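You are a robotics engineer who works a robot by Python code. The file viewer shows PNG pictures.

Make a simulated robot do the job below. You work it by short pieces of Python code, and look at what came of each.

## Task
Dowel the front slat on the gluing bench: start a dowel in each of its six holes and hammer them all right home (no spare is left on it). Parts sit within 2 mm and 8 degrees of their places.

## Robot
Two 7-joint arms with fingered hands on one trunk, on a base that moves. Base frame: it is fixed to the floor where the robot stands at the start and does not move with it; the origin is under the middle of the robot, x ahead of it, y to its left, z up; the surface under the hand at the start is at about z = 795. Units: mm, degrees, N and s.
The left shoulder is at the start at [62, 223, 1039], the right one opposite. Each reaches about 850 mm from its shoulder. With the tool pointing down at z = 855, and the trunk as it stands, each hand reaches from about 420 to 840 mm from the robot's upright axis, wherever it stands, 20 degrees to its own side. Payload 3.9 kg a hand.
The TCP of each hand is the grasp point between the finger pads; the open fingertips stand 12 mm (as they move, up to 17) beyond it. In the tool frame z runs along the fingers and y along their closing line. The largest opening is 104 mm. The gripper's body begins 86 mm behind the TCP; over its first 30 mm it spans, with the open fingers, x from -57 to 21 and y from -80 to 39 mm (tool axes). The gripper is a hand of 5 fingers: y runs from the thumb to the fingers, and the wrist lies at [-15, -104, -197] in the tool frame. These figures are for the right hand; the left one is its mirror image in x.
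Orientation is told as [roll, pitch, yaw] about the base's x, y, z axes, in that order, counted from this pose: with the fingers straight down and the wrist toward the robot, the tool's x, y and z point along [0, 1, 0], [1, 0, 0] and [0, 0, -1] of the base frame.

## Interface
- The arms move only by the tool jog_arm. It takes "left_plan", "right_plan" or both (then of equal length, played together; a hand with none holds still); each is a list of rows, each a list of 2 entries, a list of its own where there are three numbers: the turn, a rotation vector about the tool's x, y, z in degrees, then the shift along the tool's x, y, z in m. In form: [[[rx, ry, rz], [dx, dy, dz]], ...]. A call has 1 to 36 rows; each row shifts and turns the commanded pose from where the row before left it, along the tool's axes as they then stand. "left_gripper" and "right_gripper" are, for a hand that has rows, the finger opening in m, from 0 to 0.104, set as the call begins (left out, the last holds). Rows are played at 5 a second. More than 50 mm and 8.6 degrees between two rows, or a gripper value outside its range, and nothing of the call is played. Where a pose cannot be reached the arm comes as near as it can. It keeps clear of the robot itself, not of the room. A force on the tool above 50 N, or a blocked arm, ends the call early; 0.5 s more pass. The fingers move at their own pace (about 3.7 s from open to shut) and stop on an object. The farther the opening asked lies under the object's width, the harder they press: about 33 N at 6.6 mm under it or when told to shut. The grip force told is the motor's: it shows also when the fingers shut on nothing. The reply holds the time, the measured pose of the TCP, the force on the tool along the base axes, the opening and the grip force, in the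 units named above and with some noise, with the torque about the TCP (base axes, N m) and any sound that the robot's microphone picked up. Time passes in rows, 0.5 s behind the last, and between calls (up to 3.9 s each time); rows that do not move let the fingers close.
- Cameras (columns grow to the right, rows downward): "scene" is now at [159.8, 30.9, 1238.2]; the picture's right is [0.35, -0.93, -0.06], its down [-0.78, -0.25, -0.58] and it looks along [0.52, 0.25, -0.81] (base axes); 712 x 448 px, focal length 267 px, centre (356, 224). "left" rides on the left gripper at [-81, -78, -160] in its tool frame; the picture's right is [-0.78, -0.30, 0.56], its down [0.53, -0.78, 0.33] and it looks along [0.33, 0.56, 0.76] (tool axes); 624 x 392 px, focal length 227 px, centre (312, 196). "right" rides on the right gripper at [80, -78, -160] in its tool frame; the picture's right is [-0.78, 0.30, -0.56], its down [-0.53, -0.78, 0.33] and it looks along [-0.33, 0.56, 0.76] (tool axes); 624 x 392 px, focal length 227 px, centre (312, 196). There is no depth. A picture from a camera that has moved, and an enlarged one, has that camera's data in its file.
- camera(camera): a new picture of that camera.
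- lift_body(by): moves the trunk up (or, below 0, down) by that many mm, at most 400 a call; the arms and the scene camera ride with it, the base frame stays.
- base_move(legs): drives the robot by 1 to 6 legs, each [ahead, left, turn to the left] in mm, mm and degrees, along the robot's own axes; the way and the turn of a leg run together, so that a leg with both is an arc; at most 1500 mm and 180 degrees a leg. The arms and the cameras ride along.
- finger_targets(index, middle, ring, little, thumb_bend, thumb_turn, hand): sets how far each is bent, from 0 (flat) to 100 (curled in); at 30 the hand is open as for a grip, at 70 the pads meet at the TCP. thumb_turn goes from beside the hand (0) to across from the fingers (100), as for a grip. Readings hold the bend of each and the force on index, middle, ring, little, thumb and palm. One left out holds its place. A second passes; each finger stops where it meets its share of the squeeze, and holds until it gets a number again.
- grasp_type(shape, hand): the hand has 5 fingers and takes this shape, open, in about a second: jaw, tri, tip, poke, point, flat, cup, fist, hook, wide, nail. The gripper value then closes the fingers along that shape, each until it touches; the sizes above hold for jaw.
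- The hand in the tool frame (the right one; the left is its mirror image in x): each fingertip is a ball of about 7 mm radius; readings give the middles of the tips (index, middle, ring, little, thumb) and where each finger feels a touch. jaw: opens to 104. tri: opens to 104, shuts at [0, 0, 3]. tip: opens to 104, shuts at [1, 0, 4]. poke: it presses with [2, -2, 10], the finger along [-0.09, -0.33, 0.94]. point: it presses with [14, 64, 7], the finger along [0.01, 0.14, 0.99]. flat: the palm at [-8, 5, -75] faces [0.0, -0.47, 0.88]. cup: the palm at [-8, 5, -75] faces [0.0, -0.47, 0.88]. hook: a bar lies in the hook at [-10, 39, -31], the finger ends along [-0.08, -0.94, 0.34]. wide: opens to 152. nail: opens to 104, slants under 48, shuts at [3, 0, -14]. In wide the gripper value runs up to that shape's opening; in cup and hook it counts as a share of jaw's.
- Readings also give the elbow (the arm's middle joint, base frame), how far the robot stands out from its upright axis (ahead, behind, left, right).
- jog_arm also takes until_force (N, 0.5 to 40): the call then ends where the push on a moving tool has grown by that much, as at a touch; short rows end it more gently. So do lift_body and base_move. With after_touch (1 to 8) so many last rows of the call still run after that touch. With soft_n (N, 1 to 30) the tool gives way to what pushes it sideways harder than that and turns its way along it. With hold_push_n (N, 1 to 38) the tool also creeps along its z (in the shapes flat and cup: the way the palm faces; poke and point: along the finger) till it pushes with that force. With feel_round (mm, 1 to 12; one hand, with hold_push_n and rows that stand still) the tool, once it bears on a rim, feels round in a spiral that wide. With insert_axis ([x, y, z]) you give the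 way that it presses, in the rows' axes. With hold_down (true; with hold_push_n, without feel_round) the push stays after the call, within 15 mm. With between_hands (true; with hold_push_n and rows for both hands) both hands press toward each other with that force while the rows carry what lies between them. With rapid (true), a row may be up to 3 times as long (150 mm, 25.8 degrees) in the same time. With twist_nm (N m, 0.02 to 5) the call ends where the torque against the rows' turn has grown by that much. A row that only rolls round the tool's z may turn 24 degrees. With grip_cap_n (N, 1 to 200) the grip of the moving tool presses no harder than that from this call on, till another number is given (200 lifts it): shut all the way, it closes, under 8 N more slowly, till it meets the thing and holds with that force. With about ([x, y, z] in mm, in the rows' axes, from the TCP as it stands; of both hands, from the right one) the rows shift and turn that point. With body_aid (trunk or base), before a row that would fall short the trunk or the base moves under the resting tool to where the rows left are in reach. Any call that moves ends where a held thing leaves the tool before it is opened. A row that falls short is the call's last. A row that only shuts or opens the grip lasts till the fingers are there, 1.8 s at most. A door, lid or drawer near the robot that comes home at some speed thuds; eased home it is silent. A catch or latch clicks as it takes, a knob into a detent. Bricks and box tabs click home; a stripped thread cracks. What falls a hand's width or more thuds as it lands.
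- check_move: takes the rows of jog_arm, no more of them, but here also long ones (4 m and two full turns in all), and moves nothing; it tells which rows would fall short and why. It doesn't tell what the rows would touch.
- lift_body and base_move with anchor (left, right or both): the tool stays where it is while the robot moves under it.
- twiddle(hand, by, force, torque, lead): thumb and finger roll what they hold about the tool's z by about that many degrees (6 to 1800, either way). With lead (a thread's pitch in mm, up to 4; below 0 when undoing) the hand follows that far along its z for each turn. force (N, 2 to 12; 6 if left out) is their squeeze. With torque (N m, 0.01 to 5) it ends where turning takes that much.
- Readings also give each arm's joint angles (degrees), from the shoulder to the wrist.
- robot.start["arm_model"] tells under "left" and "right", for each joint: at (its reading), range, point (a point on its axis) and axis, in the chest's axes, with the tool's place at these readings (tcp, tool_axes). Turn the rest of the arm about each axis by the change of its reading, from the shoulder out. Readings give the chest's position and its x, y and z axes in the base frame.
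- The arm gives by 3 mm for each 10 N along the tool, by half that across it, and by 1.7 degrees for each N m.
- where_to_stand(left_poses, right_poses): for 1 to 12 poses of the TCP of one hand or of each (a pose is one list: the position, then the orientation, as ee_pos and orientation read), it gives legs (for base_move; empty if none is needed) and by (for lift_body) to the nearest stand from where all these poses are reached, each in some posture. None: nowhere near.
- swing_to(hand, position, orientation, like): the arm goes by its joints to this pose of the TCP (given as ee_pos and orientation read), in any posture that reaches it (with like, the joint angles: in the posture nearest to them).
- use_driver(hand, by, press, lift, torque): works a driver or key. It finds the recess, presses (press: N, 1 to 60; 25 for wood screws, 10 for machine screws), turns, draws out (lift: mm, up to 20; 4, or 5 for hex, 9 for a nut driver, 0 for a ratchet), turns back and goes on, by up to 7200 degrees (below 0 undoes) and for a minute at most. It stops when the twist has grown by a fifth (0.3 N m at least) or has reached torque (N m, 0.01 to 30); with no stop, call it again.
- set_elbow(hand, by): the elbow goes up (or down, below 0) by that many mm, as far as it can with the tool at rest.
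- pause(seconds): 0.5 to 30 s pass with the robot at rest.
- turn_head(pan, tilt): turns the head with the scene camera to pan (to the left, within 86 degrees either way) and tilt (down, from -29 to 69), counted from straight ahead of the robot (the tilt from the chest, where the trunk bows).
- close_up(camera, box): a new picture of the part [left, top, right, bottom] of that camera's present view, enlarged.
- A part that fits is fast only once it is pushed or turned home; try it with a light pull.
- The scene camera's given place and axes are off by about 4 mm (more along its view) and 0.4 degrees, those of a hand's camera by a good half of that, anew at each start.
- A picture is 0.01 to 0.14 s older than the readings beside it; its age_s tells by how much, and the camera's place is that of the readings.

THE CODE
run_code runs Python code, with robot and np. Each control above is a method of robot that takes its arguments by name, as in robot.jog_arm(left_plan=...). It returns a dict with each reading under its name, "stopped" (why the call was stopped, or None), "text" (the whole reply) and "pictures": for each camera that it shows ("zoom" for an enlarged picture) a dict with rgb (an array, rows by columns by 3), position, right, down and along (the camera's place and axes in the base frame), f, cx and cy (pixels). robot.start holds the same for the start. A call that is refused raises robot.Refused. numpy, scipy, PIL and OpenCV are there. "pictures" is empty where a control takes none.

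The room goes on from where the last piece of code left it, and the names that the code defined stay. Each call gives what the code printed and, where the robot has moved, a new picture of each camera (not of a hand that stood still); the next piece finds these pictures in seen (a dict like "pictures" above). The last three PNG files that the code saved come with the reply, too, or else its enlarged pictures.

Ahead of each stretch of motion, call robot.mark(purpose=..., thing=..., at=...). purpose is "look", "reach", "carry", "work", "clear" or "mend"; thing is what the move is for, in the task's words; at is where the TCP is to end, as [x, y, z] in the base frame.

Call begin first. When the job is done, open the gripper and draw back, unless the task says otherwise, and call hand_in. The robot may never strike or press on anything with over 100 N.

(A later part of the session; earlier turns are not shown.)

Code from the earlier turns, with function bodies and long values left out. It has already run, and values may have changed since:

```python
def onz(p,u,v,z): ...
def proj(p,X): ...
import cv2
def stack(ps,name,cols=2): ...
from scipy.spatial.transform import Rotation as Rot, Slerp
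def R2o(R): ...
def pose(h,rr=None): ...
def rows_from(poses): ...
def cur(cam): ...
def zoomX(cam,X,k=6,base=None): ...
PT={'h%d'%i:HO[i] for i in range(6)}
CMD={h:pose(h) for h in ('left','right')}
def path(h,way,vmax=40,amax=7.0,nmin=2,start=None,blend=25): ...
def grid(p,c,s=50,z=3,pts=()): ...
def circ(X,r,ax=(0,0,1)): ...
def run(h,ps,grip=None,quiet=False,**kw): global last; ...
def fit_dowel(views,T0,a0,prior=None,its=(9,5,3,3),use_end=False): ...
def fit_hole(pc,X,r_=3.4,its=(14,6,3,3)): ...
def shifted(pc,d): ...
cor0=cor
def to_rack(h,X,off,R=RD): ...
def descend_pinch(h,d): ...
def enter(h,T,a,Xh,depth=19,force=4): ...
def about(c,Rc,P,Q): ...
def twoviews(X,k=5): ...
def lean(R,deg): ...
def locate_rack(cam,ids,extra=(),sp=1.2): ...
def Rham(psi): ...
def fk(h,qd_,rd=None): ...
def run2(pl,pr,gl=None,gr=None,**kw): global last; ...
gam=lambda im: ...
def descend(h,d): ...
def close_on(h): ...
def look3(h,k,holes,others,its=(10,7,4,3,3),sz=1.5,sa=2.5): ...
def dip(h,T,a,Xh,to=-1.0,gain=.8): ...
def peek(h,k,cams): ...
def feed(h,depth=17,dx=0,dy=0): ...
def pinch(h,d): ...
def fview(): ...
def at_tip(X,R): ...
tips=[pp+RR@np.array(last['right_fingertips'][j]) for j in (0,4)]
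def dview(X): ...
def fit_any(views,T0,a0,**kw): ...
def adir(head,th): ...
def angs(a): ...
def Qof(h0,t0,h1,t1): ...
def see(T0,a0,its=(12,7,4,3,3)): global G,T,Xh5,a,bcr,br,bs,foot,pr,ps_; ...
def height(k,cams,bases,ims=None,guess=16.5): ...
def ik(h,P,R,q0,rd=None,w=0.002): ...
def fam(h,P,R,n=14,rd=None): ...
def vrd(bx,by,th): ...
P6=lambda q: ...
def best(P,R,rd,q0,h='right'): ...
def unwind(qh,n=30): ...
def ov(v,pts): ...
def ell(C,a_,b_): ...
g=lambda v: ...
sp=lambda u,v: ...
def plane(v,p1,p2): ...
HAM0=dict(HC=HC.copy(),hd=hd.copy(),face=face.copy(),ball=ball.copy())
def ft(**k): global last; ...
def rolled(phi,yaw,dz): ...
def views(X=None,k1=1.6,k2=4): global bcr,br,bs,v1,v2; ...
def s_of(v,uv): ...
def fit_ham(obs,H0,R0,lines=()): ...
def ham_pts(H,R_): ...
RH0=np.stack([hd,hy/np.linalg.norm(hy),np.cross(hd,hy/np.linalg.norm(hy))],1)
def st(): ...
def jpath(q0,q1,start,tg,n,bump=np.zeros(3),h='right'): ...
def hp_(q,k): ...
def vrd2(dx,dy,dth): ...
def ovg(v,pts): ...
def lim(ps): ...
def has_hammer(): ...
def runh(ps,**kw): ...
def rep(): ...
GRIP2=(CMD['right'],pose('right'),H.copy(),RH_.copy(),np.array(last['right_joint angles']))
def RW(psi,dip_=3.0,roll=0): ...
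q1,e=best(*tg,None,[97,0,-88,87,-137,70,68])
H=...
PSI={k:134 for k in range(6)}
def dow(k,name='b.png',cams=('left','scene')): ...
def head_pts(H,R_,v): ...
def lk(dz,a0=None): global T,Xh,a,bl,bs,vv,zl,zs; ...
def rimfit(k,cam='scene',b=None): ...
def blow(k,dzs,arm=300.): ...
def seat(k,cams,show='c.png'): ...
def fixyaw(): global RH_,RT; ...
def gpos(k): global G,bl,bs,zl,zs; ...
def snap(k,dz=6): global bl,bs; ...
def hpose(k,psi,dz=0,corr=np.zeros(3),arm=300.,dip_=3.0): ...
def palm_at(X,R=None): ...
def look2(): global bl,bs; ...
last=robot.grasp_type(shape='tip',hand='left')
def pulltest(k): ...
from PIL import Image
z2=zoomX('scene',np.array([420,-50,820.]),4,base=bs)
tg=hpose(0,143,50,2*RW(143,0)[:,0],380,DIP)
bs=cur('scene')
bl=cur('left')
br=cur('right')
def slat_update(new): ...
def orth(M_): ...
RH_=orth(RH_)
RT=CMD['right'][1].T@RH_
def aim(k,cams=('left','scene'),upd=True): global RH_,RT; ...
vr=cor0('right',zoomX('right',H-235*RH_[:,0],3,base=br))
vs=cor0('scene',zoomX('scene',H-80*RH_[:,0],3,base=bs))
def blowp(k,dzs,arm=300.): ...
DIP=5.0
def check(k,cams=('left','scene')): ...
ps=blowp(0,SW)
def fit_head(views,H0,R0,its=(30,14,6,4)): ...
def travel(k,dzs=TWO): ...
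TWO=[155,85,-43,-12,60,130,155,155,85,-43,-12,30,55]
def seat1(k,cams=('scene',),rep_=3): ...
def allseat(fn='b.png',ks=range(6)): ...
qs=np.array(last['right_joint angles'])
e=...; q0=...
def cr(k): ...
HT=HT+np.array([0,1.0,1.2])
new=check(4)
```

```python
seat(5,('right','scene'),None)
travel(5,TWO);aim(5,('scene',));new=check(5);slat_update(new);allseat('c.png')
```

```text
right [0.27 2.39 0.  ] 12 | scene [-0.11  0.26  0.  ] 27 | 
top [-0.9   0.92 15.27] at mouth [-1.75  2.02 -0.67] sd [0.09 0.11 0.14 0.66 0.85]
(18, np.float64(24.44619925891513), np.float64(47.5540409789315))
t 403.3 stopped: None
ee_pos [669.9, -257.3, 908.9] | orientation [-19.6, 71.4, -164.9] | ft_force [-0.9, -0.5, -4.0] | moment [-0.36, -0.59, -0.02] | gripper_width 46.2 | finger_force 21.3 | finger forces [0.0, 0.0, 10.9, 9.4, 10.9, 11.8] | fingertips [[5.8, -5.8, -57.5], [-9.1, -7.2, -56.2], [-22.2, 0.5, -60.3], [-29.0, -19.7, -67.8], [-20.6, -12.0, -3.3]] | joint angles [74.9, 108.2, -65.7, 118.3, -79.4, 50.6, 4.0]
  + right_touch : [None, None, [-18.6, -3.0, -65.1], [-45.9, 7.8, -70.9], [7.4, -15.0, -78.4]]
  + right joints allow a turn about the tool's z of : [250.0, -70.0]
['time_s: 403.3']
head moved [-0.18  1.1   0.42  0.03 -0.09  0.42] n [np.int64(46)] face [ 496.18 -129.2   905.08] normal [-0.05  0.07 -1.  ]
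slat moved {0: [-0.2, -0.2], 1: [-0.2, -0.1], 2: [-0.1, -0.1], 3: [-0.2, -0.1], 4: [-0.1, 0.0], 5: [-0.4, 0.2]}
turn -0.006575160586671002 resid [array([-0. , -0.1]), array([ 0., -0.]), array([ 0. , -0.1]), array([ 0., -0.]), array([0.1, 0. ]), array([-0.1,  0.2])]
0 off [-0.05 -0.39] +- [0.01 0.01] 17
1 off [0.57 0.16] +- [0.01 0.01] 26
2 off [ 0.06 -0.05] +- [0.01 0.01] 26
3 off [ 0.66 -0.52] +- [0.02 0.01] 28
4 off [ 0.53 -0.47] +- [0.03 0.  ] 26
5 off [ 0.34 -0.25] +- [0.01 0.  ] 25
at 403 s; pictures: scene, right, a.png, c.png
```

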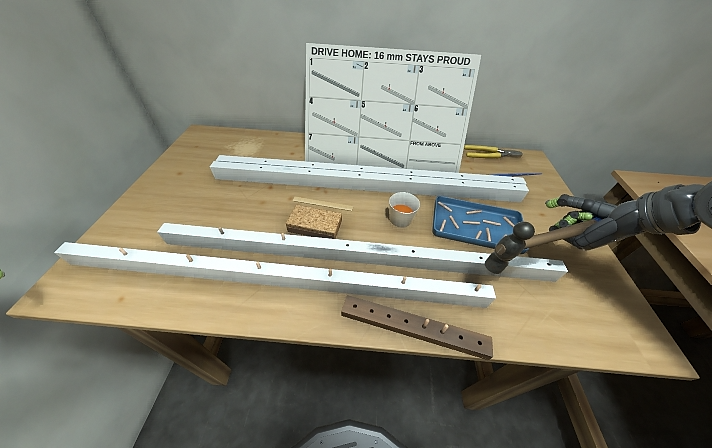

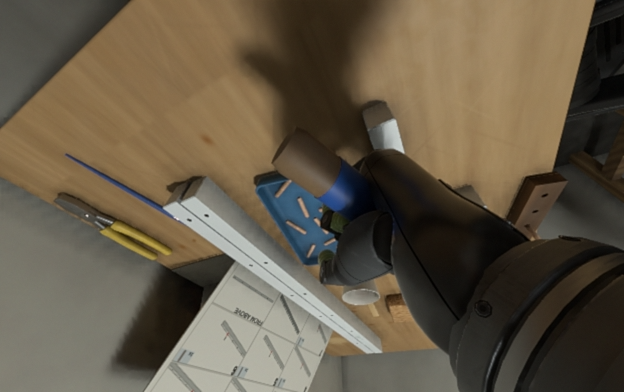

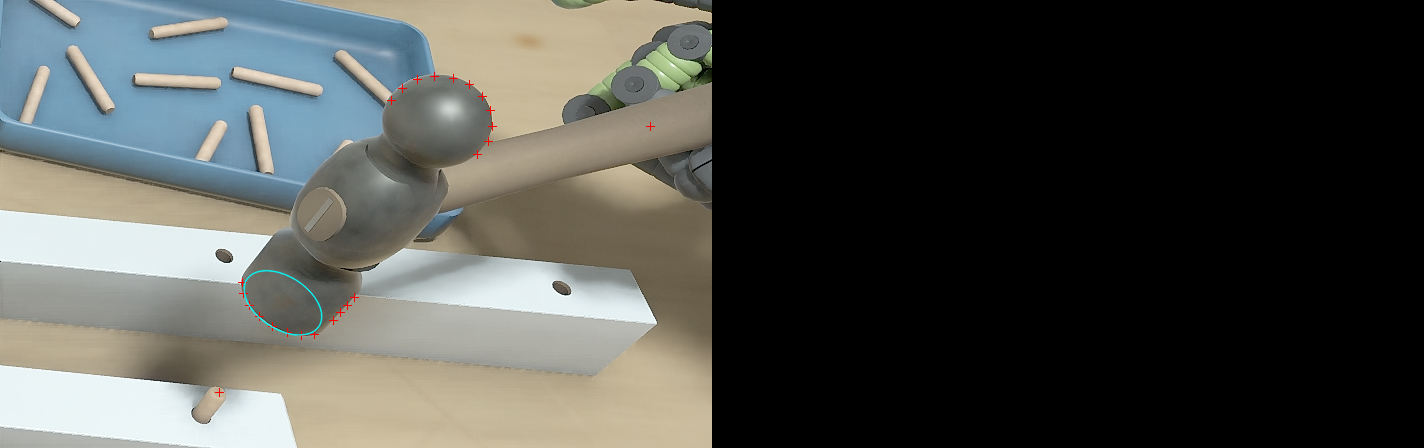

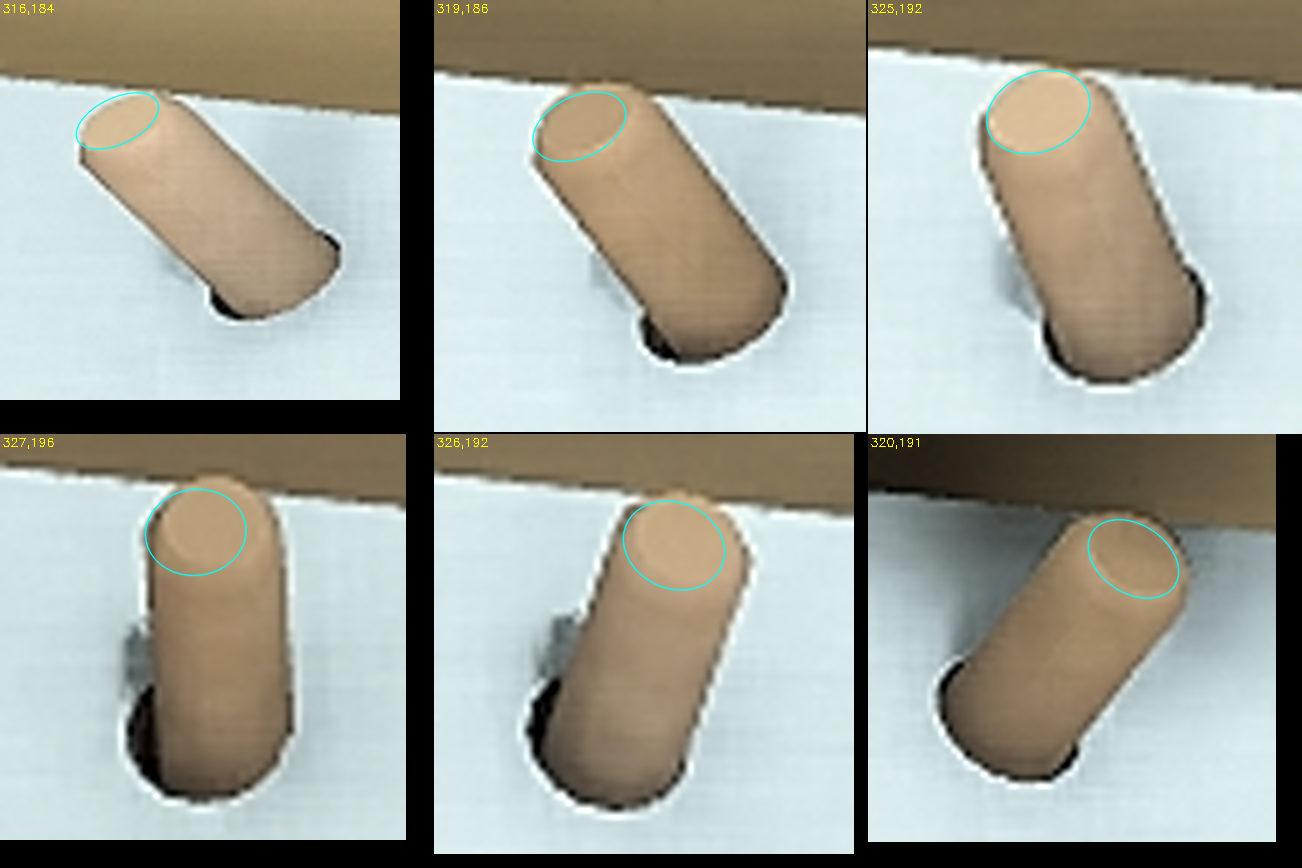

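```python
def topview(X,cam='scene',b=None,sz=5.,n=300):
    z=cor0(cam,zoomX(cam,X,6,base=b or bs));g=np.linspace(-sz,sz,n);P=np.stack(np.meshgrid(-g,-g,indexing='ij'),-1).reshape(-1,2)
    uv=proj(z,np.c_[P+X[:2],np.full(len(P),X[2])]).reshape(n,n,2).astype(np.float32)
    return cv2.remap(z['rgb'],uv[...,0]-.5,uv[...,1]-.5,cv2.INTER_CUBIC)
ims=[topview(PT['h%d'%k]+[0,0,16]) for k in range(6)]
for uv in ((1072-712,215),(1148-712,238)):
    X=onz(cor0('scene',z2),*uv,839.);print(X);ims.append(topview(X))
A=np.vstack([np.hstack(ims[:4]),np.hstack(ims[4:])]);Image.fromarray(A).save('a.png')
```

```text
[415.06 -48.12 839.  ]
[413.48 -77.86 839.  ]
at 403 s; pictures: a.png
```

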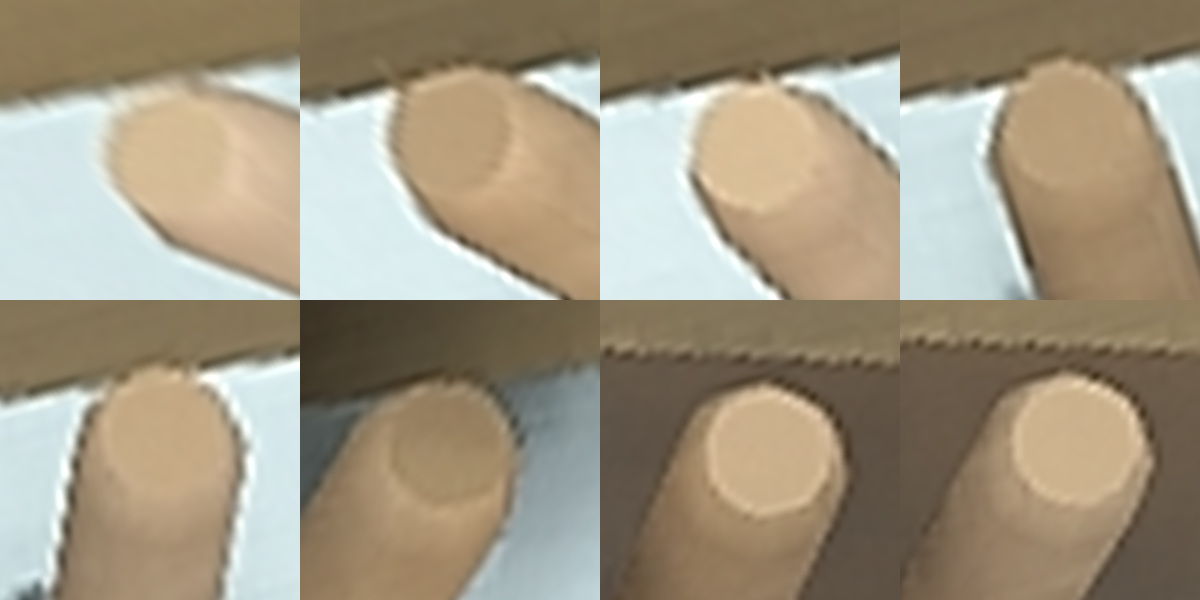

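```python
def fine(X,cams=('left','scene'),N=6,free=False):
    out=[]
    for i in range(N):
        vv=[]
        for cam in cams:
            z=cor0(cam,zoomX(cam,X+[0,0,8]+np.random.uniform(-3,3,3),6,base={'left':bl,'scene':bs,'right':br}[cam]));Xc,n,_=fit_hole(z,X,its=(10,6,3,3));vv.append(shifted(z,X-Xc))
        T0=X+[0,0,16];a0=np.array([0,0,-1.])
        T,a,M,sd=fit_dowel(vv,T0,a0,prior=lambda T,a:np.array([*((T-T0)/[2,2,2 if len(cams)>1 else .02]),*((a-a0)*40/(2 if free else .1))]),its=(7,4,3,3));out.append(T-X)
    return np.round(np.median(out,0),2),np.round(np.std(out,0),2)
bs=cur('scene');bl=cur('left')
props=[]
for uv in ((222,232),(284,237.5)):
    X=onz(cor0('scene',bs),*uv,834.);z=cor0('scene',zoomX('scene',X,6,base=bs));X,n,_=fit_hole(z,X,its=(14,8,4,3));props.append(X);print('prop',X,n,fine(X),fine(X,('scene',)))
for k in range(3): print(k,fine(PT['h%d'%k]),fine(PT['h%d'%k],('scene',)))
for k in range(3,6): print(k,fine(PT['h%d'%k],('scene',)))
```

```text
prop [493.36 366.07 834.  ] 18 (array([-0.57,  1.45, 14.45]), array([0.58, 0.33, 0.15])) (array([-0.13, -0.42, 16.  ]), array([0.6 , 0.32, 0.  ]))
prop [509.64 240.1  834.  ] 26 (array([-0.05, -0.  , 16.08]), array([0.01, 0.01, 0.02])) (array([-0.04,  0.  , 16.  ]), array([0.01, 0.03, 0.  ]))
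0 (array([-0.09, -0.5 , 16.1 ]), array([0.02, 0.02, 0.04])) (array([ 0.01, -0.32, 16.  ]), array([0.01, 0.02, 0.  ]))
1 (array([ 0.45,  0.01, 16.11]), array([0.02, 0.01, 0.02])) (array([ 0.55,  0.15, 16.  ]), array([0.01, 0.02, 0.  ]))
2 (array([ 0.03, -0.07, 16.08]), array([0.01, 0.01, 0.01])) (array([ 0.06, -0.03, 16.  ]), array([0.03, 0.03, 0.  ]))
3 (array([ 0.7 , -0.47, 16.  ]), array([0.04, 0.06, 0.  ]))
4 (array([ 0.57, -0.46, 16.  ]), array([0.05, 0.02, 0.  ]))
5 (array([ 0.39, -0.24, 16.  ]), array([0.01, 0.02, 0.  ]))
at 403 s; pictures: 1914_zoom.png, 1915_zoom.png, 1916_zoom.png
```

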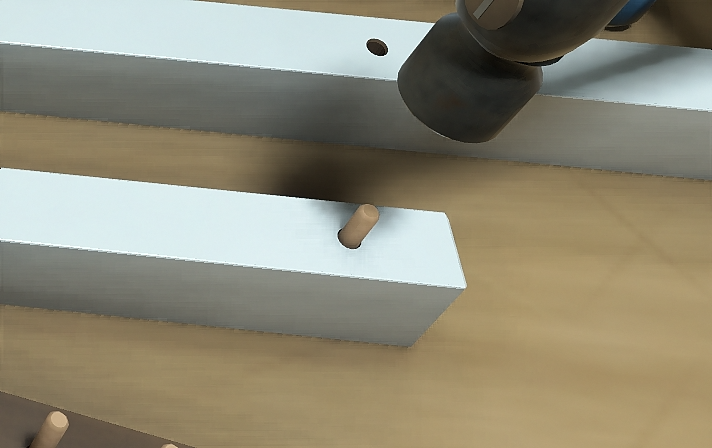

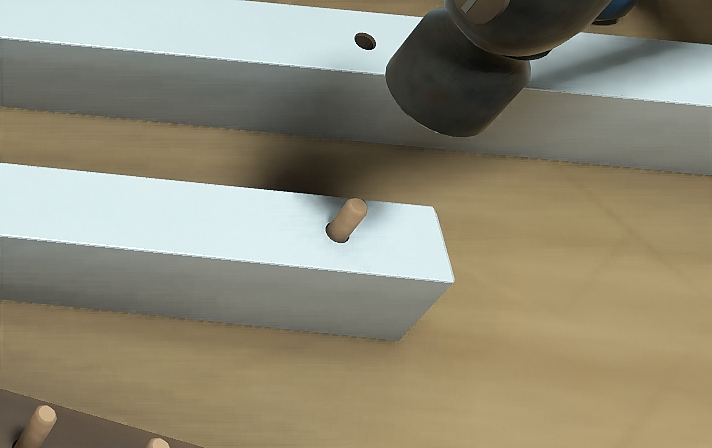

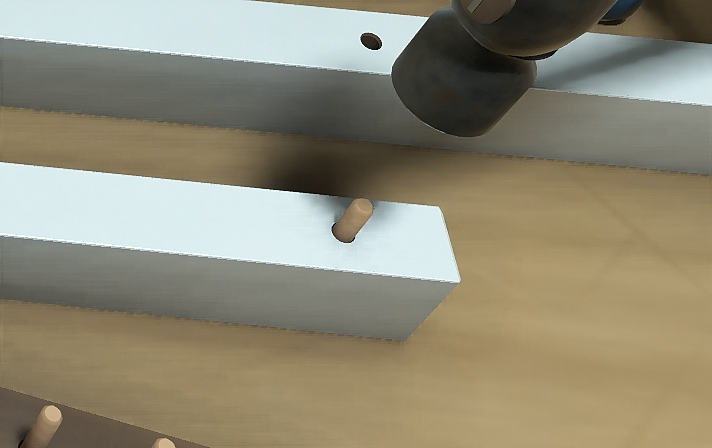

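```python
print(HAM0,RH0,GRIP2[0],R2o(GRIP2[1]),HT,RT,sep='\n')
def laypose(alpha,dz,roll=0):
    u=np.array([np.cos(np.radians(8.8)),np.sin(np.radians(8.8)),0]);F=np.stack([u,np.cross([0,0,1],u),[0,0,1]],1)
    Rh=F@Rot.from_euler('YX',[alpha,-roll],degrees=True).as_matrix();R_=Rh@RT.T
    return np.array(HAM0)+[0,3,dz]-R_@HT,R_
q0=np.array(last['right_joint angles'])
tips={'thumb now':[-21,-12,-3],'idx70':[6,7,9],'mid70':[-11,20,10],'ring70':[-27,20,5],'idx45':[6,40,9],'ring45':[-28,40,5],'lit':[-42,25,-9],'th45':[0,-42,8],'th60':[0,-22,8]}
for al,ro in ((25,0),(25,8),(26,8),(25,15)):
    P=laypose(al,4,ro);q1,e=best(P[0],P[1],None,[94,95,-82,80,-52,101,108])
    print(al,ro,np.round(P[0]),np.round(R2o(P[1])),np.round(q1),round(e,1),'face',np.round(hp_(P,'face')),{k:round((P[0]+P[1]@np.array(v))[2]-7.5-794.4) for k,v in tips.items()})
tg=laypose(26,30,8);q1,e=best(tg[0],tg[1],None,[85,98,-75,85,-55,95,105]);print(q1,e)
ps=jpath(q0,q1,CMD['right'],tg,22,bump=[-40,-10,50]);print(lim(ps));print(robot.check_move(right_plan=rows_from(ps))['text'][:300])
for p_ in ps: print(np.round(p_[0]),np.round(hp_(p_,'head')),np.round(hp_(p_,'face')),np.round(hp_(p_,'butt')),np.round(p_[0]+p_[1]@[80,-78,-160]))
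```

```text
Traceback (most recent call last):
  File "code222", line 1, in <module>
    print(HAM0,RH0,GRIP2[0],R2o(GRIP2[1]),HT,RT,sep='\n')
                            ~~~^^^^^^^^^^
  File "code8", line 5, in R2o
    def R2o(R): return Rot.from_matrix(R@R0.T).as_euler('xyz',degrees=True)
                                       ~^~~~~
ValueError: setting an array element with a sequence. The requested array has an inhomogeneous shape after 2 dimensions. The detected shape was (2, 3) + inhomogeneous part.
at 403 s; pictures: none, as the robot has not moved
```

```python
print(HAM0,RH0,GRIP2,HT,RT,sep='\n')
def laypose(alpha,dz,roll=0):
    u=np.array([np.cos(np.radians(8.8)),np.sin(np.radians(8.8)),0]);F=np.stack([u,np.cross([0,0,1],u),[0,0,1]],1)
    Rh=F@Rot.from_euler('YX',[alpha,-roll],degrees=True).as_matrix();R_=Rh@RT.T
    return np.array([771.7,-355.9,808.3])+[0,3,dz]-R_@HT,R_
q0=np.array(last['right_joint angles'])
tips={'thumb now':[-21,-12,-3],'idx70':[6,7,9],'mid70':[-11,20,10],'ring70':[-27,20,5],'idx45':[6,40,9],'ring45':[-28,40,5],'lit':[-42,25,-9],'th45':[0,-42,8],'th60':[0,-22,8]}
for al,ro in ((25,0),(25,8),(26,8),(25,15)):
    P=laypose(al,4,ro);q1,e=best(P[0],P[1],None,[94,95,-82,80,-52,101,108])
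    print(al,ro,np.round(P[0]),np.round(R2o(P[1])),np.round(q1),round(e,1),'face',np.round(hp_(P,'face')),{k:round((P[0]+P[1]@np.array(v))[2]-7.5-794.4) for k,v in tips.items()})
tg=laypose(26,30,8);q1,e=best(tg[0],tg[1],None,[85,98,-75,85,-55,95,105]);print(q1,e)
ps=jpath(q0,q1,CMD['right'],tg,22,bump=[-40,-10,50]);print(lim(ps));print(robot.check_move(right_plan=rows_from(ps))['text'][:300])
for p_ in ps: print(np.round(p_[0]),np.round(hp_(p_,'head')),np.round(hp_(p_,'face')),np.round(hp_(p_,'butt')),np.round(p_[0]+p_[1]@[80,-78,-160]))
```

```text
{'HC': array([ 771.69, -355.94,  808.16]), 'hd': array([0.99, 0.15, 0.02]), 'face': array([ 764.02, -306.27,  808.69]), 'ball': array([ 776.56, -390.65,  808.69])}
[[ 0.99 -0.15 -0.02]
 [ 0.15  0.99 -0.  ]
 [ 0.02  0.    1.  ]]
((array([ 571.3 , -367.95,  863.32]), array([[-0.95, -0.05, -0.3 ],
       [-0.04,  1.  , -0.05],
       [ 0.3 , -0.04, -0.95]])), (array([ 568.9, -369.6,  863.7]), array([[-0.94, -0.05, -0.33],
       [-0.04,  1.  , -0.05],
       [ 0.33, -0.04, -0.94]])), array([ 773.11, -370.22,  816.14]), array([[ 0.83, -0.08,  0.54],
       [ 0.01,  0.99,  0.14],
       [-0.55, -0.11,  0.83]]), array([ 93.6,  94.9, -82.2,  79. , -51.9, 102.1, 107.9]))
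[-203.47   -4.5   -81.72]
[[-1.    0.02 -0.  ]
 [ 0.02  0.96  0.29]
 [ 0.01  0.29 -0.96]]
25 0 [ 553. -355.  828.] [ 26. -15.  91.] [ 87.  93. -92.  70. -32. 101.  95.] 0.0 face [ 764. -303.  812.] {'thumb now': 17, 'idx70': 23, 'mid70': 18, 'ring70': 16, 'idx45': 31, 'ring45': 20, 'lit': 23, 'th45': 9, 'th60': 14}
25 8 [ 553. -366.  825.] [25. -8. 94.] [ 88.  92. -90.  72. -41. 102.  98.] 0.0 face [ 761. -304.  806.] {'thumb now': 15, 'idx70': 18, 'mid70': 12, 'ring70': 10, 'idx45': 23, 'ring45': 12, 'lit': 17, 'th45': 10, 'th60': 13}
26 8 [ 553. -366.  829.] [26. -8. 94.] [ 88.  92. -89.  71. -41. 103.  99.] 0.0 face [ 761. -304.  806.] {'thumb now': 19, 'idx70': 22, 'mid70': 16, 'ring70': 13, 'idx45': 27, 'ring45': 15, 'lit': 20, 'th45': 14, 'th60': 17}
25 15 [ 554. -376.  823.] [25. -1. 97.] [ 89.  92. -88.  74. -48. 103.  99.] 0.0 face [ 759. -306.  801.] {'thumb now': 15, 'idx70': 16, 'mid70': 8, 'ring70': 6, 'idx45': 16, 'ring45': 6, 'lit': 12, 'th45': 13, 'th60': 13}
[ 81.97  92.75 -78.83  72.16 -40.88 105.51 102.01] 0.0011673706711790622
(22, np.float64(8.02621949188411), np.float64(14.901570323064357))
every row is in reach
right fingertips at the last pose, as now bent (base frame): [[569.0, -380.0, 913.0], [582.0, -379.0, 905.0], [595.0, -371.0, 903.0], [606.0, -390.0, 904.0], [568.0, -378.0, 851.0]]
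[ 674. -255.  906.] [ 499. -133.  955.] [ 496. -129.  905.] [ 648. -354.  931.] [ 618. -404. 1018.]
[ 672. -260.  905.] [ 504. -133.  963.] [ 499. -128.  913.] [ 644. -359.  930.] [ 615. -410. 1016.]
[ 668. -271.  903.] [ 514. -134.  977.] [ 507. -127.  928.] [ 633. -368.  927.] [ 607. -420. 1014.]
[ 661. -284.  900.] [ 529. -136.  994.] [ 518. -127.  946.] [ 620. -379.  924.] [ 597. -431. 1012.]
[ 653. -297.  898.] [ 546. -141. 1008.] [ 531. -128.  962.] [ 605. -388.  923.] [ 586. -441. 1010.]
[ 645. -308.  895.] [ 563. -147. 1020.] [ 545. -131.  976.] [ 591. -395.  922.] [ 574. -450. 1009.]
[ 636. -318.  893.] [ 582. -155. 1029.] [ 561. -136.  987.] [ 577. -401.  922.] [ 563. -457. 1009.]
[ 626. -327.  890.] [ 601. -164. 1035.] [ 579. -143.  995.] [ 563. -405.  923.] [ 552. -463. 1010.]
[ 617. -335.  887.] [ 620. -175. 1037.] [ 596. -150. 1001.] [ 550. -408.  924.] [ 542. -467. 1010.]
[ 608. -342.  884.] [ 639. -188. 1036.] [ 615. -160. 1003.] [ 538. -410.  926.] [ 533. -470. 1011.]
[ 599. -349.  881.] [ 658. -201. 1032.] [ 633. -170. 1002.] [ 527. -411.  929.] [ 525. -473. 1013.]
[ 590. -353.  878.] [ 676. -215. 1025.] [ 651. -181.  997.] [ 519. -411.  931.] [ 519. -474. 1014.]
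[ 582. -358.  875.] [ 693. -230. 1015.] [ 669. -193.  990.] [ 512. -410.  934.] [ 515. -474. 1016.]
[ 576. -361.  872.] [ 709. -244. 1001.] [ 685. -206.  979.] [ 507. -408.  937.] [ 512. -474. 1018.]
[ 569. -363.  869.] [ 724. -259.  985.] [ 701. -219.  966.] [ 504. -406.  940.] [ 512. -474. 1019.]
[ 564. -365.  866.] [ 736. -274.  968.] [ 715. -232.  951.] [ 503. -403.  943.] [ 513. -473. 1020.]
[ 560. -366.  863.] [ 747. -289.  948.] [ 727. -245.  934.] [ 504. -401.  945.] [ 517. -471. 1021.]
[ 557. -366.  861.] [ 756. -303.  927.] [ 738. -258.  915.] [ 507. -398.  948.] [ 522. -470. 1022.]
[ 555. -366.  858.] [ 763. -317.  905.] [ 747. -270.  895.] [ 511. -396.  950.] [ 529. -469. 1022.]
[ 554. -366.  857.] [ 768. -329.  882.] [ 754. -282.  874.] [ 517. -393.  952.] [ 538. -468. 1022.]
[ 553. -366.  855.] [ 771. -342.  860.] [ 758. -293.  853.] [ 525. -391.  954.] [ 548. -467. 1022.]
[ 553. -366.  855.] [ 772. -350.  845.] [ 760. -301.  838.] [ 531. -390.  955.] [ 556. -467. 1022.]
[ 553. -366.  855.] [ 772. -353.  838.] [ 761. -304.  832.] [ 534. -390.  956.] [ 559. -467. 1022.]
at 403 s; pictures: scene
```

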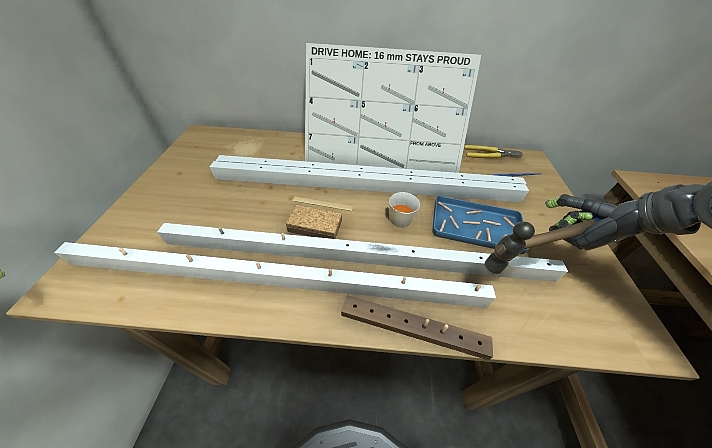

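```python
def laypose(alpha,dz,roll=0,az=10.5):
    u=np.array([np.cos(np.radians(az)),np.sin(np.radians(az)),0]);F=np.stack([u,np.cross([0,0,1],u),[0,0,1]],1)
    Rh=F@Rot.from_euler('YX',[alpha,-roll],degrees=True).as_matrix();R_=orth(Rh@RT.T)
    return np.array([769.,-355.,808.3])+[0,0,dz]-R_@HT,R_
print('back slat corner',onz(cor0('scene',bs),523,202,794.4),'second slat end',onz(cor0('scene',bs),567.5,272,834),onz(cor0('scene',bs),562,261,834))
LAY=laypose(25.5,4,5)
tg=laypose(13,85,5);q1,e=best(tg[0],tg[1],None,[82,95,-76,80,-48,97,90]);print(q1,e,tg[0])
ps=jpath(q0,q1,CMD['right'],tg,19,bump=[-20,-10,35]);print(lim(ps));ck=robot.check_move(right_plan=rows_from(ps))['text'];assert ck.startswith('every'),ck
print(min(min((p_[0]+p_[1]@np.array(v))[2] for v in ([10,41,-50],[-45,41,-60],[-20,41,-25],[-21,-12,5])) for p_ in ps))
robot.mark(purpose='carry',thing='hammer back to its place',at=[float(v) for v in LAY[0]])
runh(ps);st();aim(5,('scene',))
vr=cor0('right',br);vs=cor0('scene',zoomX('scene',H-110*RH_[:,0],3,base=bs))
stack([ovg(v,ham_pts(H,RH_)) for v in (vr,vs)],'b.png',2);print(HT,RT)
```

```text
back slat corner [ 815.19 -278.42  794.4 ] second slat end [ 579.4  -301.41  834.  ] [ 604.09 -297.82  834.  ]
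[ 81.78  99.6  -78.47  78.35 -37.85  98.38  91.81] 0.0003434516189795016 [ 552.55 -370.18  861.39]
(19, np.float64(8.777091868798394), np.float64(16.174190040175723))
849.5926193484281
Traceback (most recent call last):
  File "code224", line 11, in <module>
    runh(ps);st();aim(5,('scene',))
    ~~~~^^^^
  File "code155", line 13, in runh
    run('right',ps,**kw)
    ~~~^^^^^^^^^^^^^^^^^
  File "code28", line 14, in run
    last=robot.jog_arm(**a,**kw)
Refused: row 3 steps farther than a row can; nothing moved
at 403 s; pictures: scene
```

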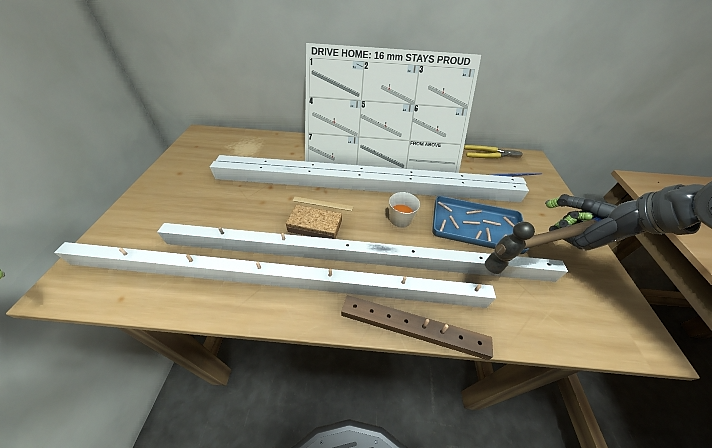

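```python
ps=jpath(q0,q1,CMD['right'],tg,22,bump=[-20,-10,35]);print(lim(ps));ck=robot.check_move(right_plan=rows_from(ps))['text'];assert ck.startswith('every'),ck
robot.mark(purpose='carry',thing='hammer back to its place',at=[float(v) for v in LAY[0]])
runh(ps);st();aim(5,('scene',),upd=False)
vr=cor0('right',br);vs=cor0('scene',zoomX('scene',H-110*RH_[:,0],3,base=bs))
stack([ovg(v,ham_pts(H,RH_)) for v in (vr,vs)],'b.png',2);print(HT,RT)
```

```text
(22, np.float64(7.488856350687422), np.float64(13.881300452229723))
t 408.2 stopped: None
ee_pos [545.7, -373.2, 865.2] | orientation [14.2, -11.4, 96.3] | ft_force [0.9, 0.8, -3.5] | moment [-0.03, 0.74, 0.02] | gripper_width 46.1 | finger_force 21.0 | finger forces [0.1, 0.0, 15.2, 4.6, 7.1, 13.8] | fingertips [[5.8, -5.8, -57.5], [-9.1, -7.2, -56.2], [-21.8, -1.5, -59.2], [-29.0, -19.7, -67.8], [-20.6, -12.0, -3.3]] | joint angles [57.0, 102.7, -61.1, 79.2, -31.3, 95.7, 87.7]
  + right_touch : [None, None, [-22.0, -6.4, -64.5], [-43.8, 5.4, -66.2], [6.2, -15.6, -79.7]]
  + right joints allow a turn about the tool's z of : [100.0, -30.0]
  ee_pos [545.7, -373.2, 865.2]
  mean force None
  moment [-0.03, 0.74, 0.02]
  bend [100.0, 100.0, 97.0, 100.0, 37.0, 100.0]
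  finger forces [0.1, 0.0, 15.2, 4.6, 7.1, 13.8]
  fingertips [[5.8, -5.8, -57.5], [-9.1, -7.2, -56.2], [-21.8, -1.5, -59.2], [-29.0, -19.7, -67.8], [-20.6, -12.0, -3.3]]
  touch [None, None, [-22.0, -6.4, -64.5], [-43.8, 5.4, -66.2], [6.2, -15.6, -79.7]]
head moved [-11.76   5.39  -8.24  12.08   2.19   2.2 ] n [np.int64(9)] face [ 747.88 -300.61  891.52] normal [-0.19  0.97  0.13]
[-203.47   -4.5   -81.72] [[-1.    0.02 -0.  ]
 [ 0.02  0.96  0.29]
 [ 0.01  0.29 -0.96]]
at 408 s; pictures: scene, right, a.png, b.png
```

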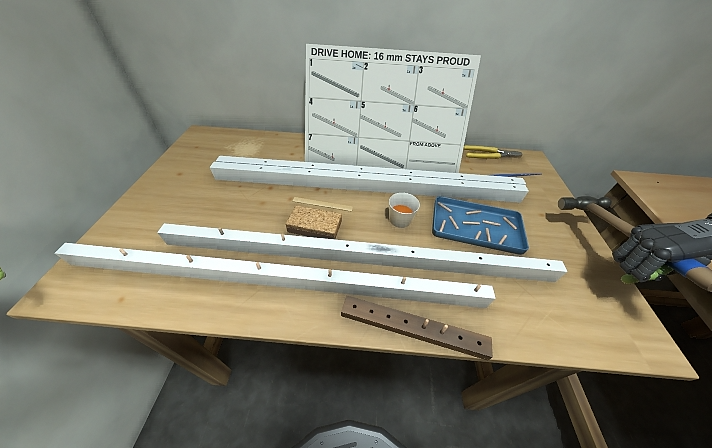

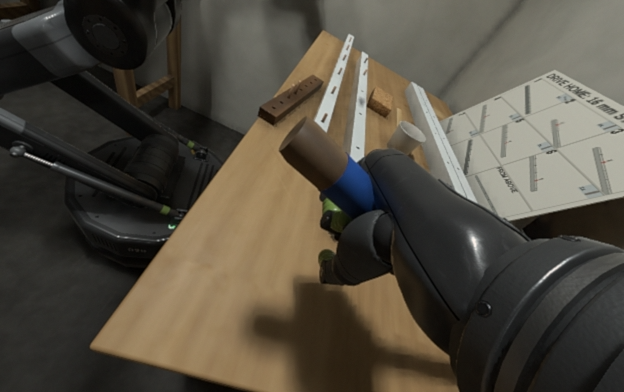

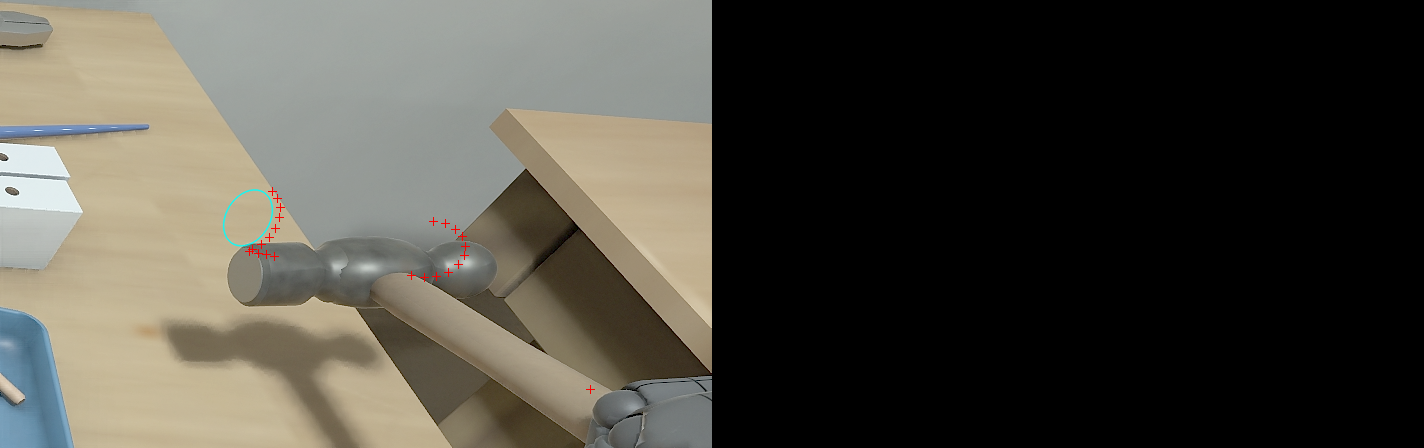

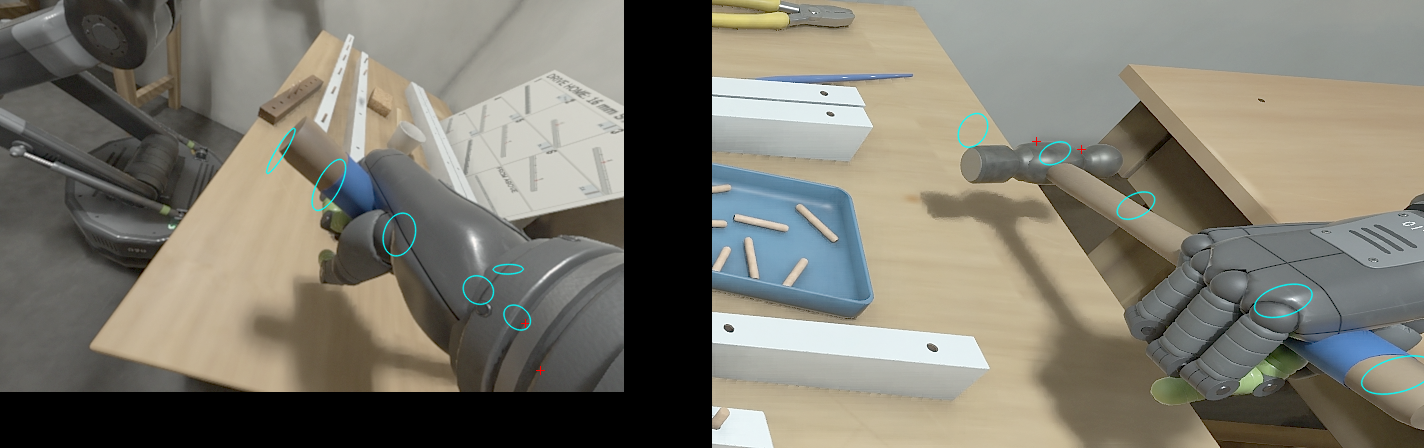

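```python
H,RH_=fit_ham([(vs,'face',(259,165)),(vs,'ball',(391,160)),(vr,'butt',(293,134)),(vr,'t2',(334,171))],H,RH_,lines=[(vs,(430,222)),(vs,(700,392))]);RH_=orth(RH_);rep()
stack([ovg(v,ham_pts(H,RH_)) for v in (vr,vs)],'b.png',2)
print(CMD['right'][0],R2o(CMD['right'][1]))
s0=cor0('scene',bs);print('edge',[np.round(onz(s0,*uv,794.4)) for uv in ((542,151),(640,290),(699,380))])
```

```text
res [ 0.7  0.2 -0.6 -0.2  0.3 -0.5 -0.3  0.4  0.2 -0.2]
[ 756.8  -366.98  869.43] face [ 748.52 -318.14  860.73] [[ 0.94  0.1  -0.33]
 [-0.16  0.97 -0.17]] 
tool [-202.24  -15.81  -58.92] [[-0.99 -0.07  0.08]
 [-0.03  0.93  0.37]]
160 [-43.13  -4.94 -71.8 ]
180 [-23.24  -3.58 -73.41]
200 [ -3.35  -2.22 -75.02]
220 [ 16.54  -0.86 -76.63]
[ 552.55 -370.18  861.39] [ 13.11 -11.32  96.91]
edge [array([1094., -382.,  794.]), array([ 608., -466.,  794.]), array([ 450., -486.,  794.])]
at 408 s; pictures: b.png
```

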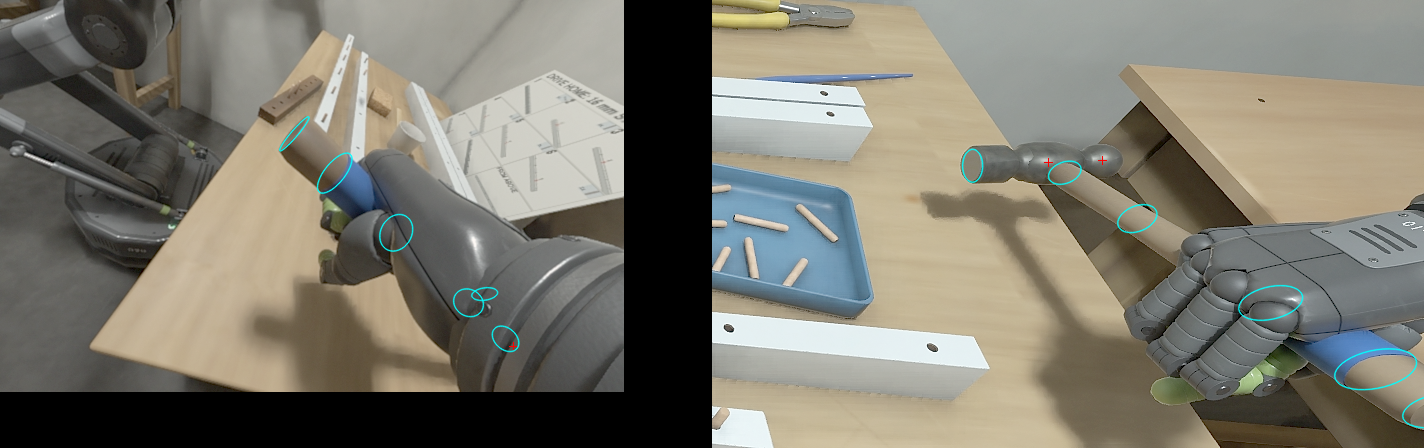

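```python
p,R=pose('right');CMD['right']=(p,R);HT=R.T@(H-p);RT=orth(R.T@RH_)
f_=np.array([-np.sin(np.radians(7)),np.cos(np.radians(7)),0]);u_=np.array([f_[1],-f_[0],0])
R1=orth(Rot.from_euler('z',2.5,degrees=True).as_matrix()@Rot.from_rotvec(np.radians(5.5)*f_+np.radians(2)*u_).as_matrix()@R);P1=np.array([552,-373,826.])
print(hp_((P1,R1),'head'),hp_((P1,R1),'face'),{k:round((P1+R1@np.array(v))[2]-7.5-794.4) for k,v in tips.items()})
ps=path('right',[(P1,R1)],vmax=5,amax=1.2);ck=robot.check_move(right_plan=rows_from(ps))['text'];assert ck.startswith('every'),ck
robot.mark(purpose='carry',thing='hammer back to its place',at=[float(v) for v in P1])
run('right',ps,until_force=2.5);st()
bs=cur('scene');br=cur('right');p,R=pose('right');H=p+R@HT;RH_=R@RT
vr=cor0('right',br);vs=cor0('scene',zoomX('scene',H-110*RH_[:,0],3,base=bs))
stack([ovg(v,ham_pts(H,RH_)) for v in (vr,vs)],'b.png',2)
```

```text
[ 762.01 -357.46  809.38] [ 750.83 -308.88  802.67] {'thumb now': 17, 'idx70': 19, 'mid70': 16, 'ring70': 15, 'idx45': 27, 'ring45': 19, 'lit': 24, 'th45': 7, 'th60': 12}
t 410.9 stopped: None
ee_pos [552.7, -372.2, 825.8] | orientation [19.2, -13.0, 97.5] | ft_force [-0.3, -0.3, -2.3] | moment [-0.07, 0.41, 0.0] | gripper_width 46.1 | finger_force 16.8 | finger forces [0.0, 0.0, 12.1, 3.6, 6.3, 10.9] | fingertips [[5.8, -5.8, -57.5], [-9.1, -7.2, -56.2], [-21.8, -1.5, -59.2], [-29.0, -19.7, -67.8], [-20.6, -12.0, -3.3]] | joint angles [54.4, 95.0, -61.7, 71.3, -33.5, 99.9, 86.0]
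  + right_touch : [None, None, [-22.2, -4.7, -64.3], [-45.1, 6.0, -67.9], [6.3, -14.9, -79.0]]
  + right joints allow a turn about the tool's z of : [110.0, -20.0]
  ee_pos [552.7, -372.2, 825.8]
  mean force None
  moment [-0.07, 0.41, 0.0]
  bend [100.0, 100.0, 98.0, 100.0, 37.0, 100.0]
  finger forces [0.0, 0.0, 12.1, 3.6, 6.3, 10.9]
  fingertips [[5.8, -5.8, -57.5], [-9.1, -7.2, -56.2], [-21.8, -1.5, -59.2], [-29.0, -19.7, -67.8], [-20.6, -12.0, -3.3]]
  touch [None, None, [-22.2, -4.7, -64.3], [-45.1, 6.0, -67.9], [6.3, -14.9, -79.0]]
at 411 s; pictures: scene, right, b.png
```

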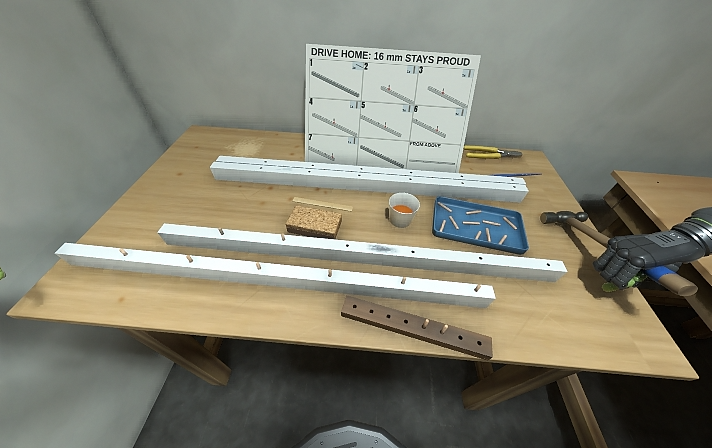

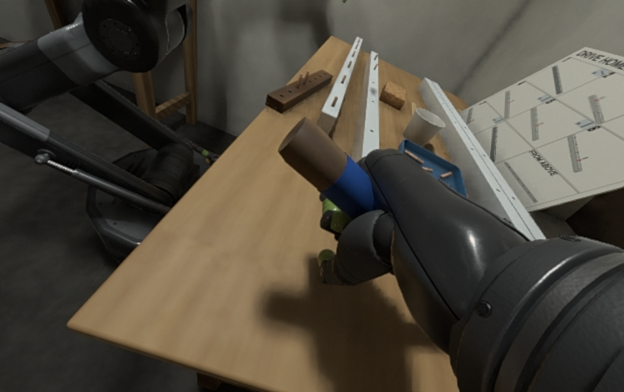

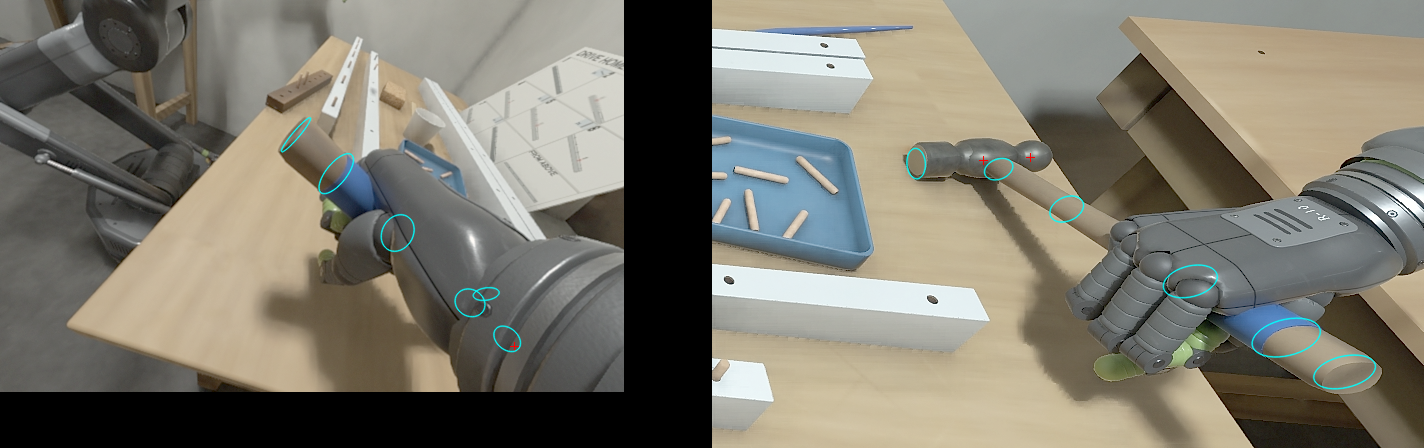

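```python
robot.mark(purpose='clear',thing='hammer',at=[520.,-385.,960.])
ft(index=82,middle=82,ring=82,little=80,thumb_bend=55)
def hv():
    global bs,br,vr,vs
    bs=cur('scene');br=cur('right');p,R=pose('right')
    vr=cor0('right',zoomX('right',p+R@[20,0,-30],1.8,base=br));vs=cor0('scene',zoomX('scene',np.array([630,-375,830.]),3,base=bs));stack([vr,vs],'b.png',2)
hv()
```

```text
t 412.1 None
  ee_pos [552.8, -372.3, 825.8]
  ft_force [-0.5, -0.4, -0.4]
  moment [-0.01, -0.01, 0.01]
  bend [91.0, 87.0, 87.0, 86.0, 40.0, 100.0]
  finger forces [0.7, 0.0, 0.0, 0.0, 0.0, 0.1]
  fingertips [[4.0, -14.1, -42.2], [-8.8, -11.6, -34.4], [-22.9, -7.6, -40.8], [-33.4, -16.3, -38.4], [-21.6, -32.3, -0.2]]
  touch [[4.3, -12.7, -47.4], None, None, None, None]
[]
at 413 s; pictures: scene, right, b.png
```

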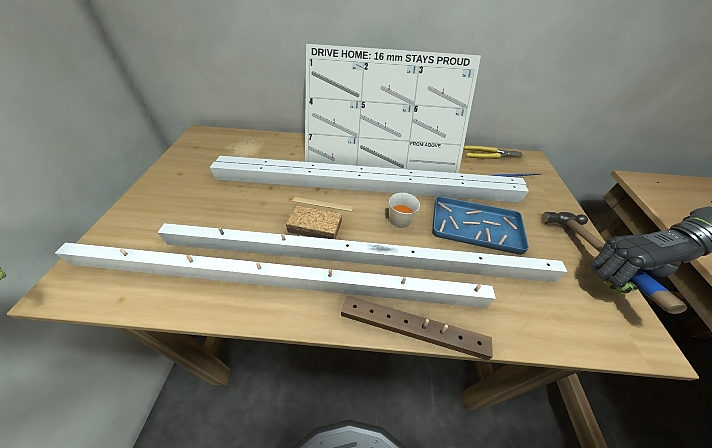

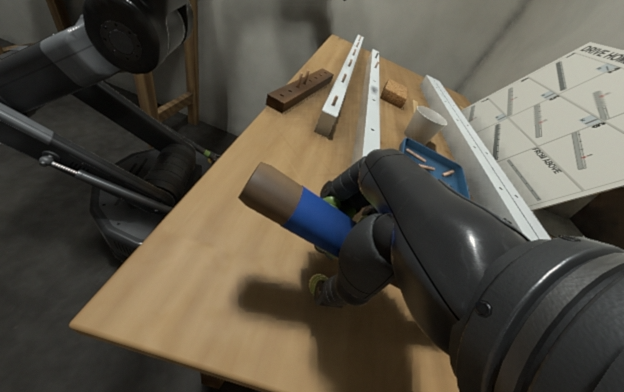

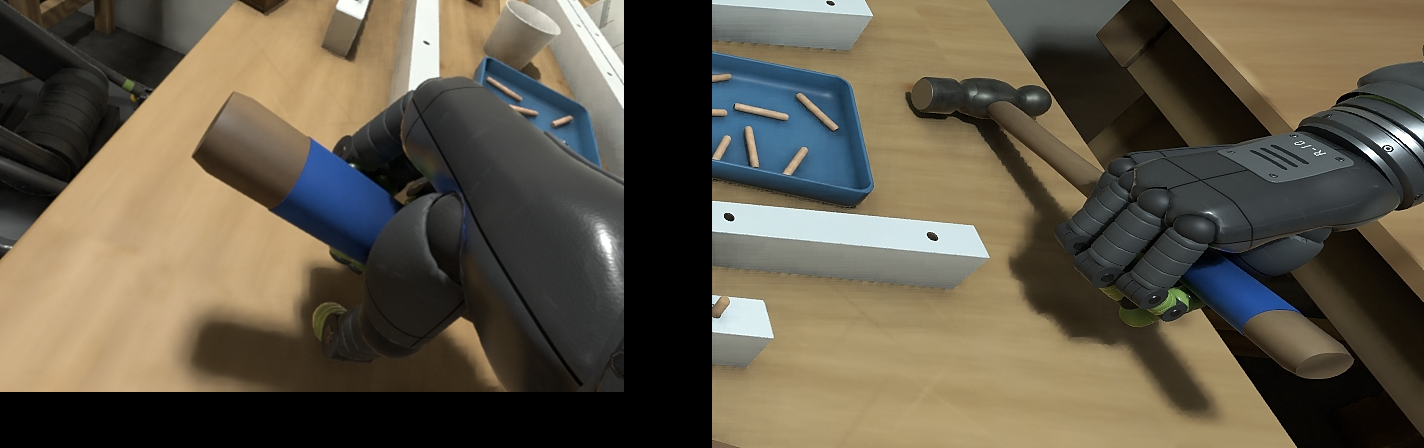

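```python
ft(index=68,middle=68,ring=68,little=66,thumb_bend=62);hv()
```

```text
t 414.1 None
  ee_pos [553.0, -371.8, 825.6]
  ft_force [-0.2, -0.2, -0.9]
  moment [-0.01, 0.02, 0.03]
  bend [76.0, 69.0, 72.0, 66.0, 58.0, 100.0]
  finger forces [0.9, 0.0, 0.2, 0.0, 0.4, 0.1]
  fingertips [[5.9, -5.0, -4.4], [-11.2, 9.1, 4.3], [-26.8, 4.8, -5.3], [-44.1, 13.9, -11.6], [-13.3, -24.0, 2.2]]
  touch [[7.7, -1.2, -14.6], None, None, None, [-7.7, -22.2, -24.3]]
[]
at 414 s; pictures: scene, right, b.png
```

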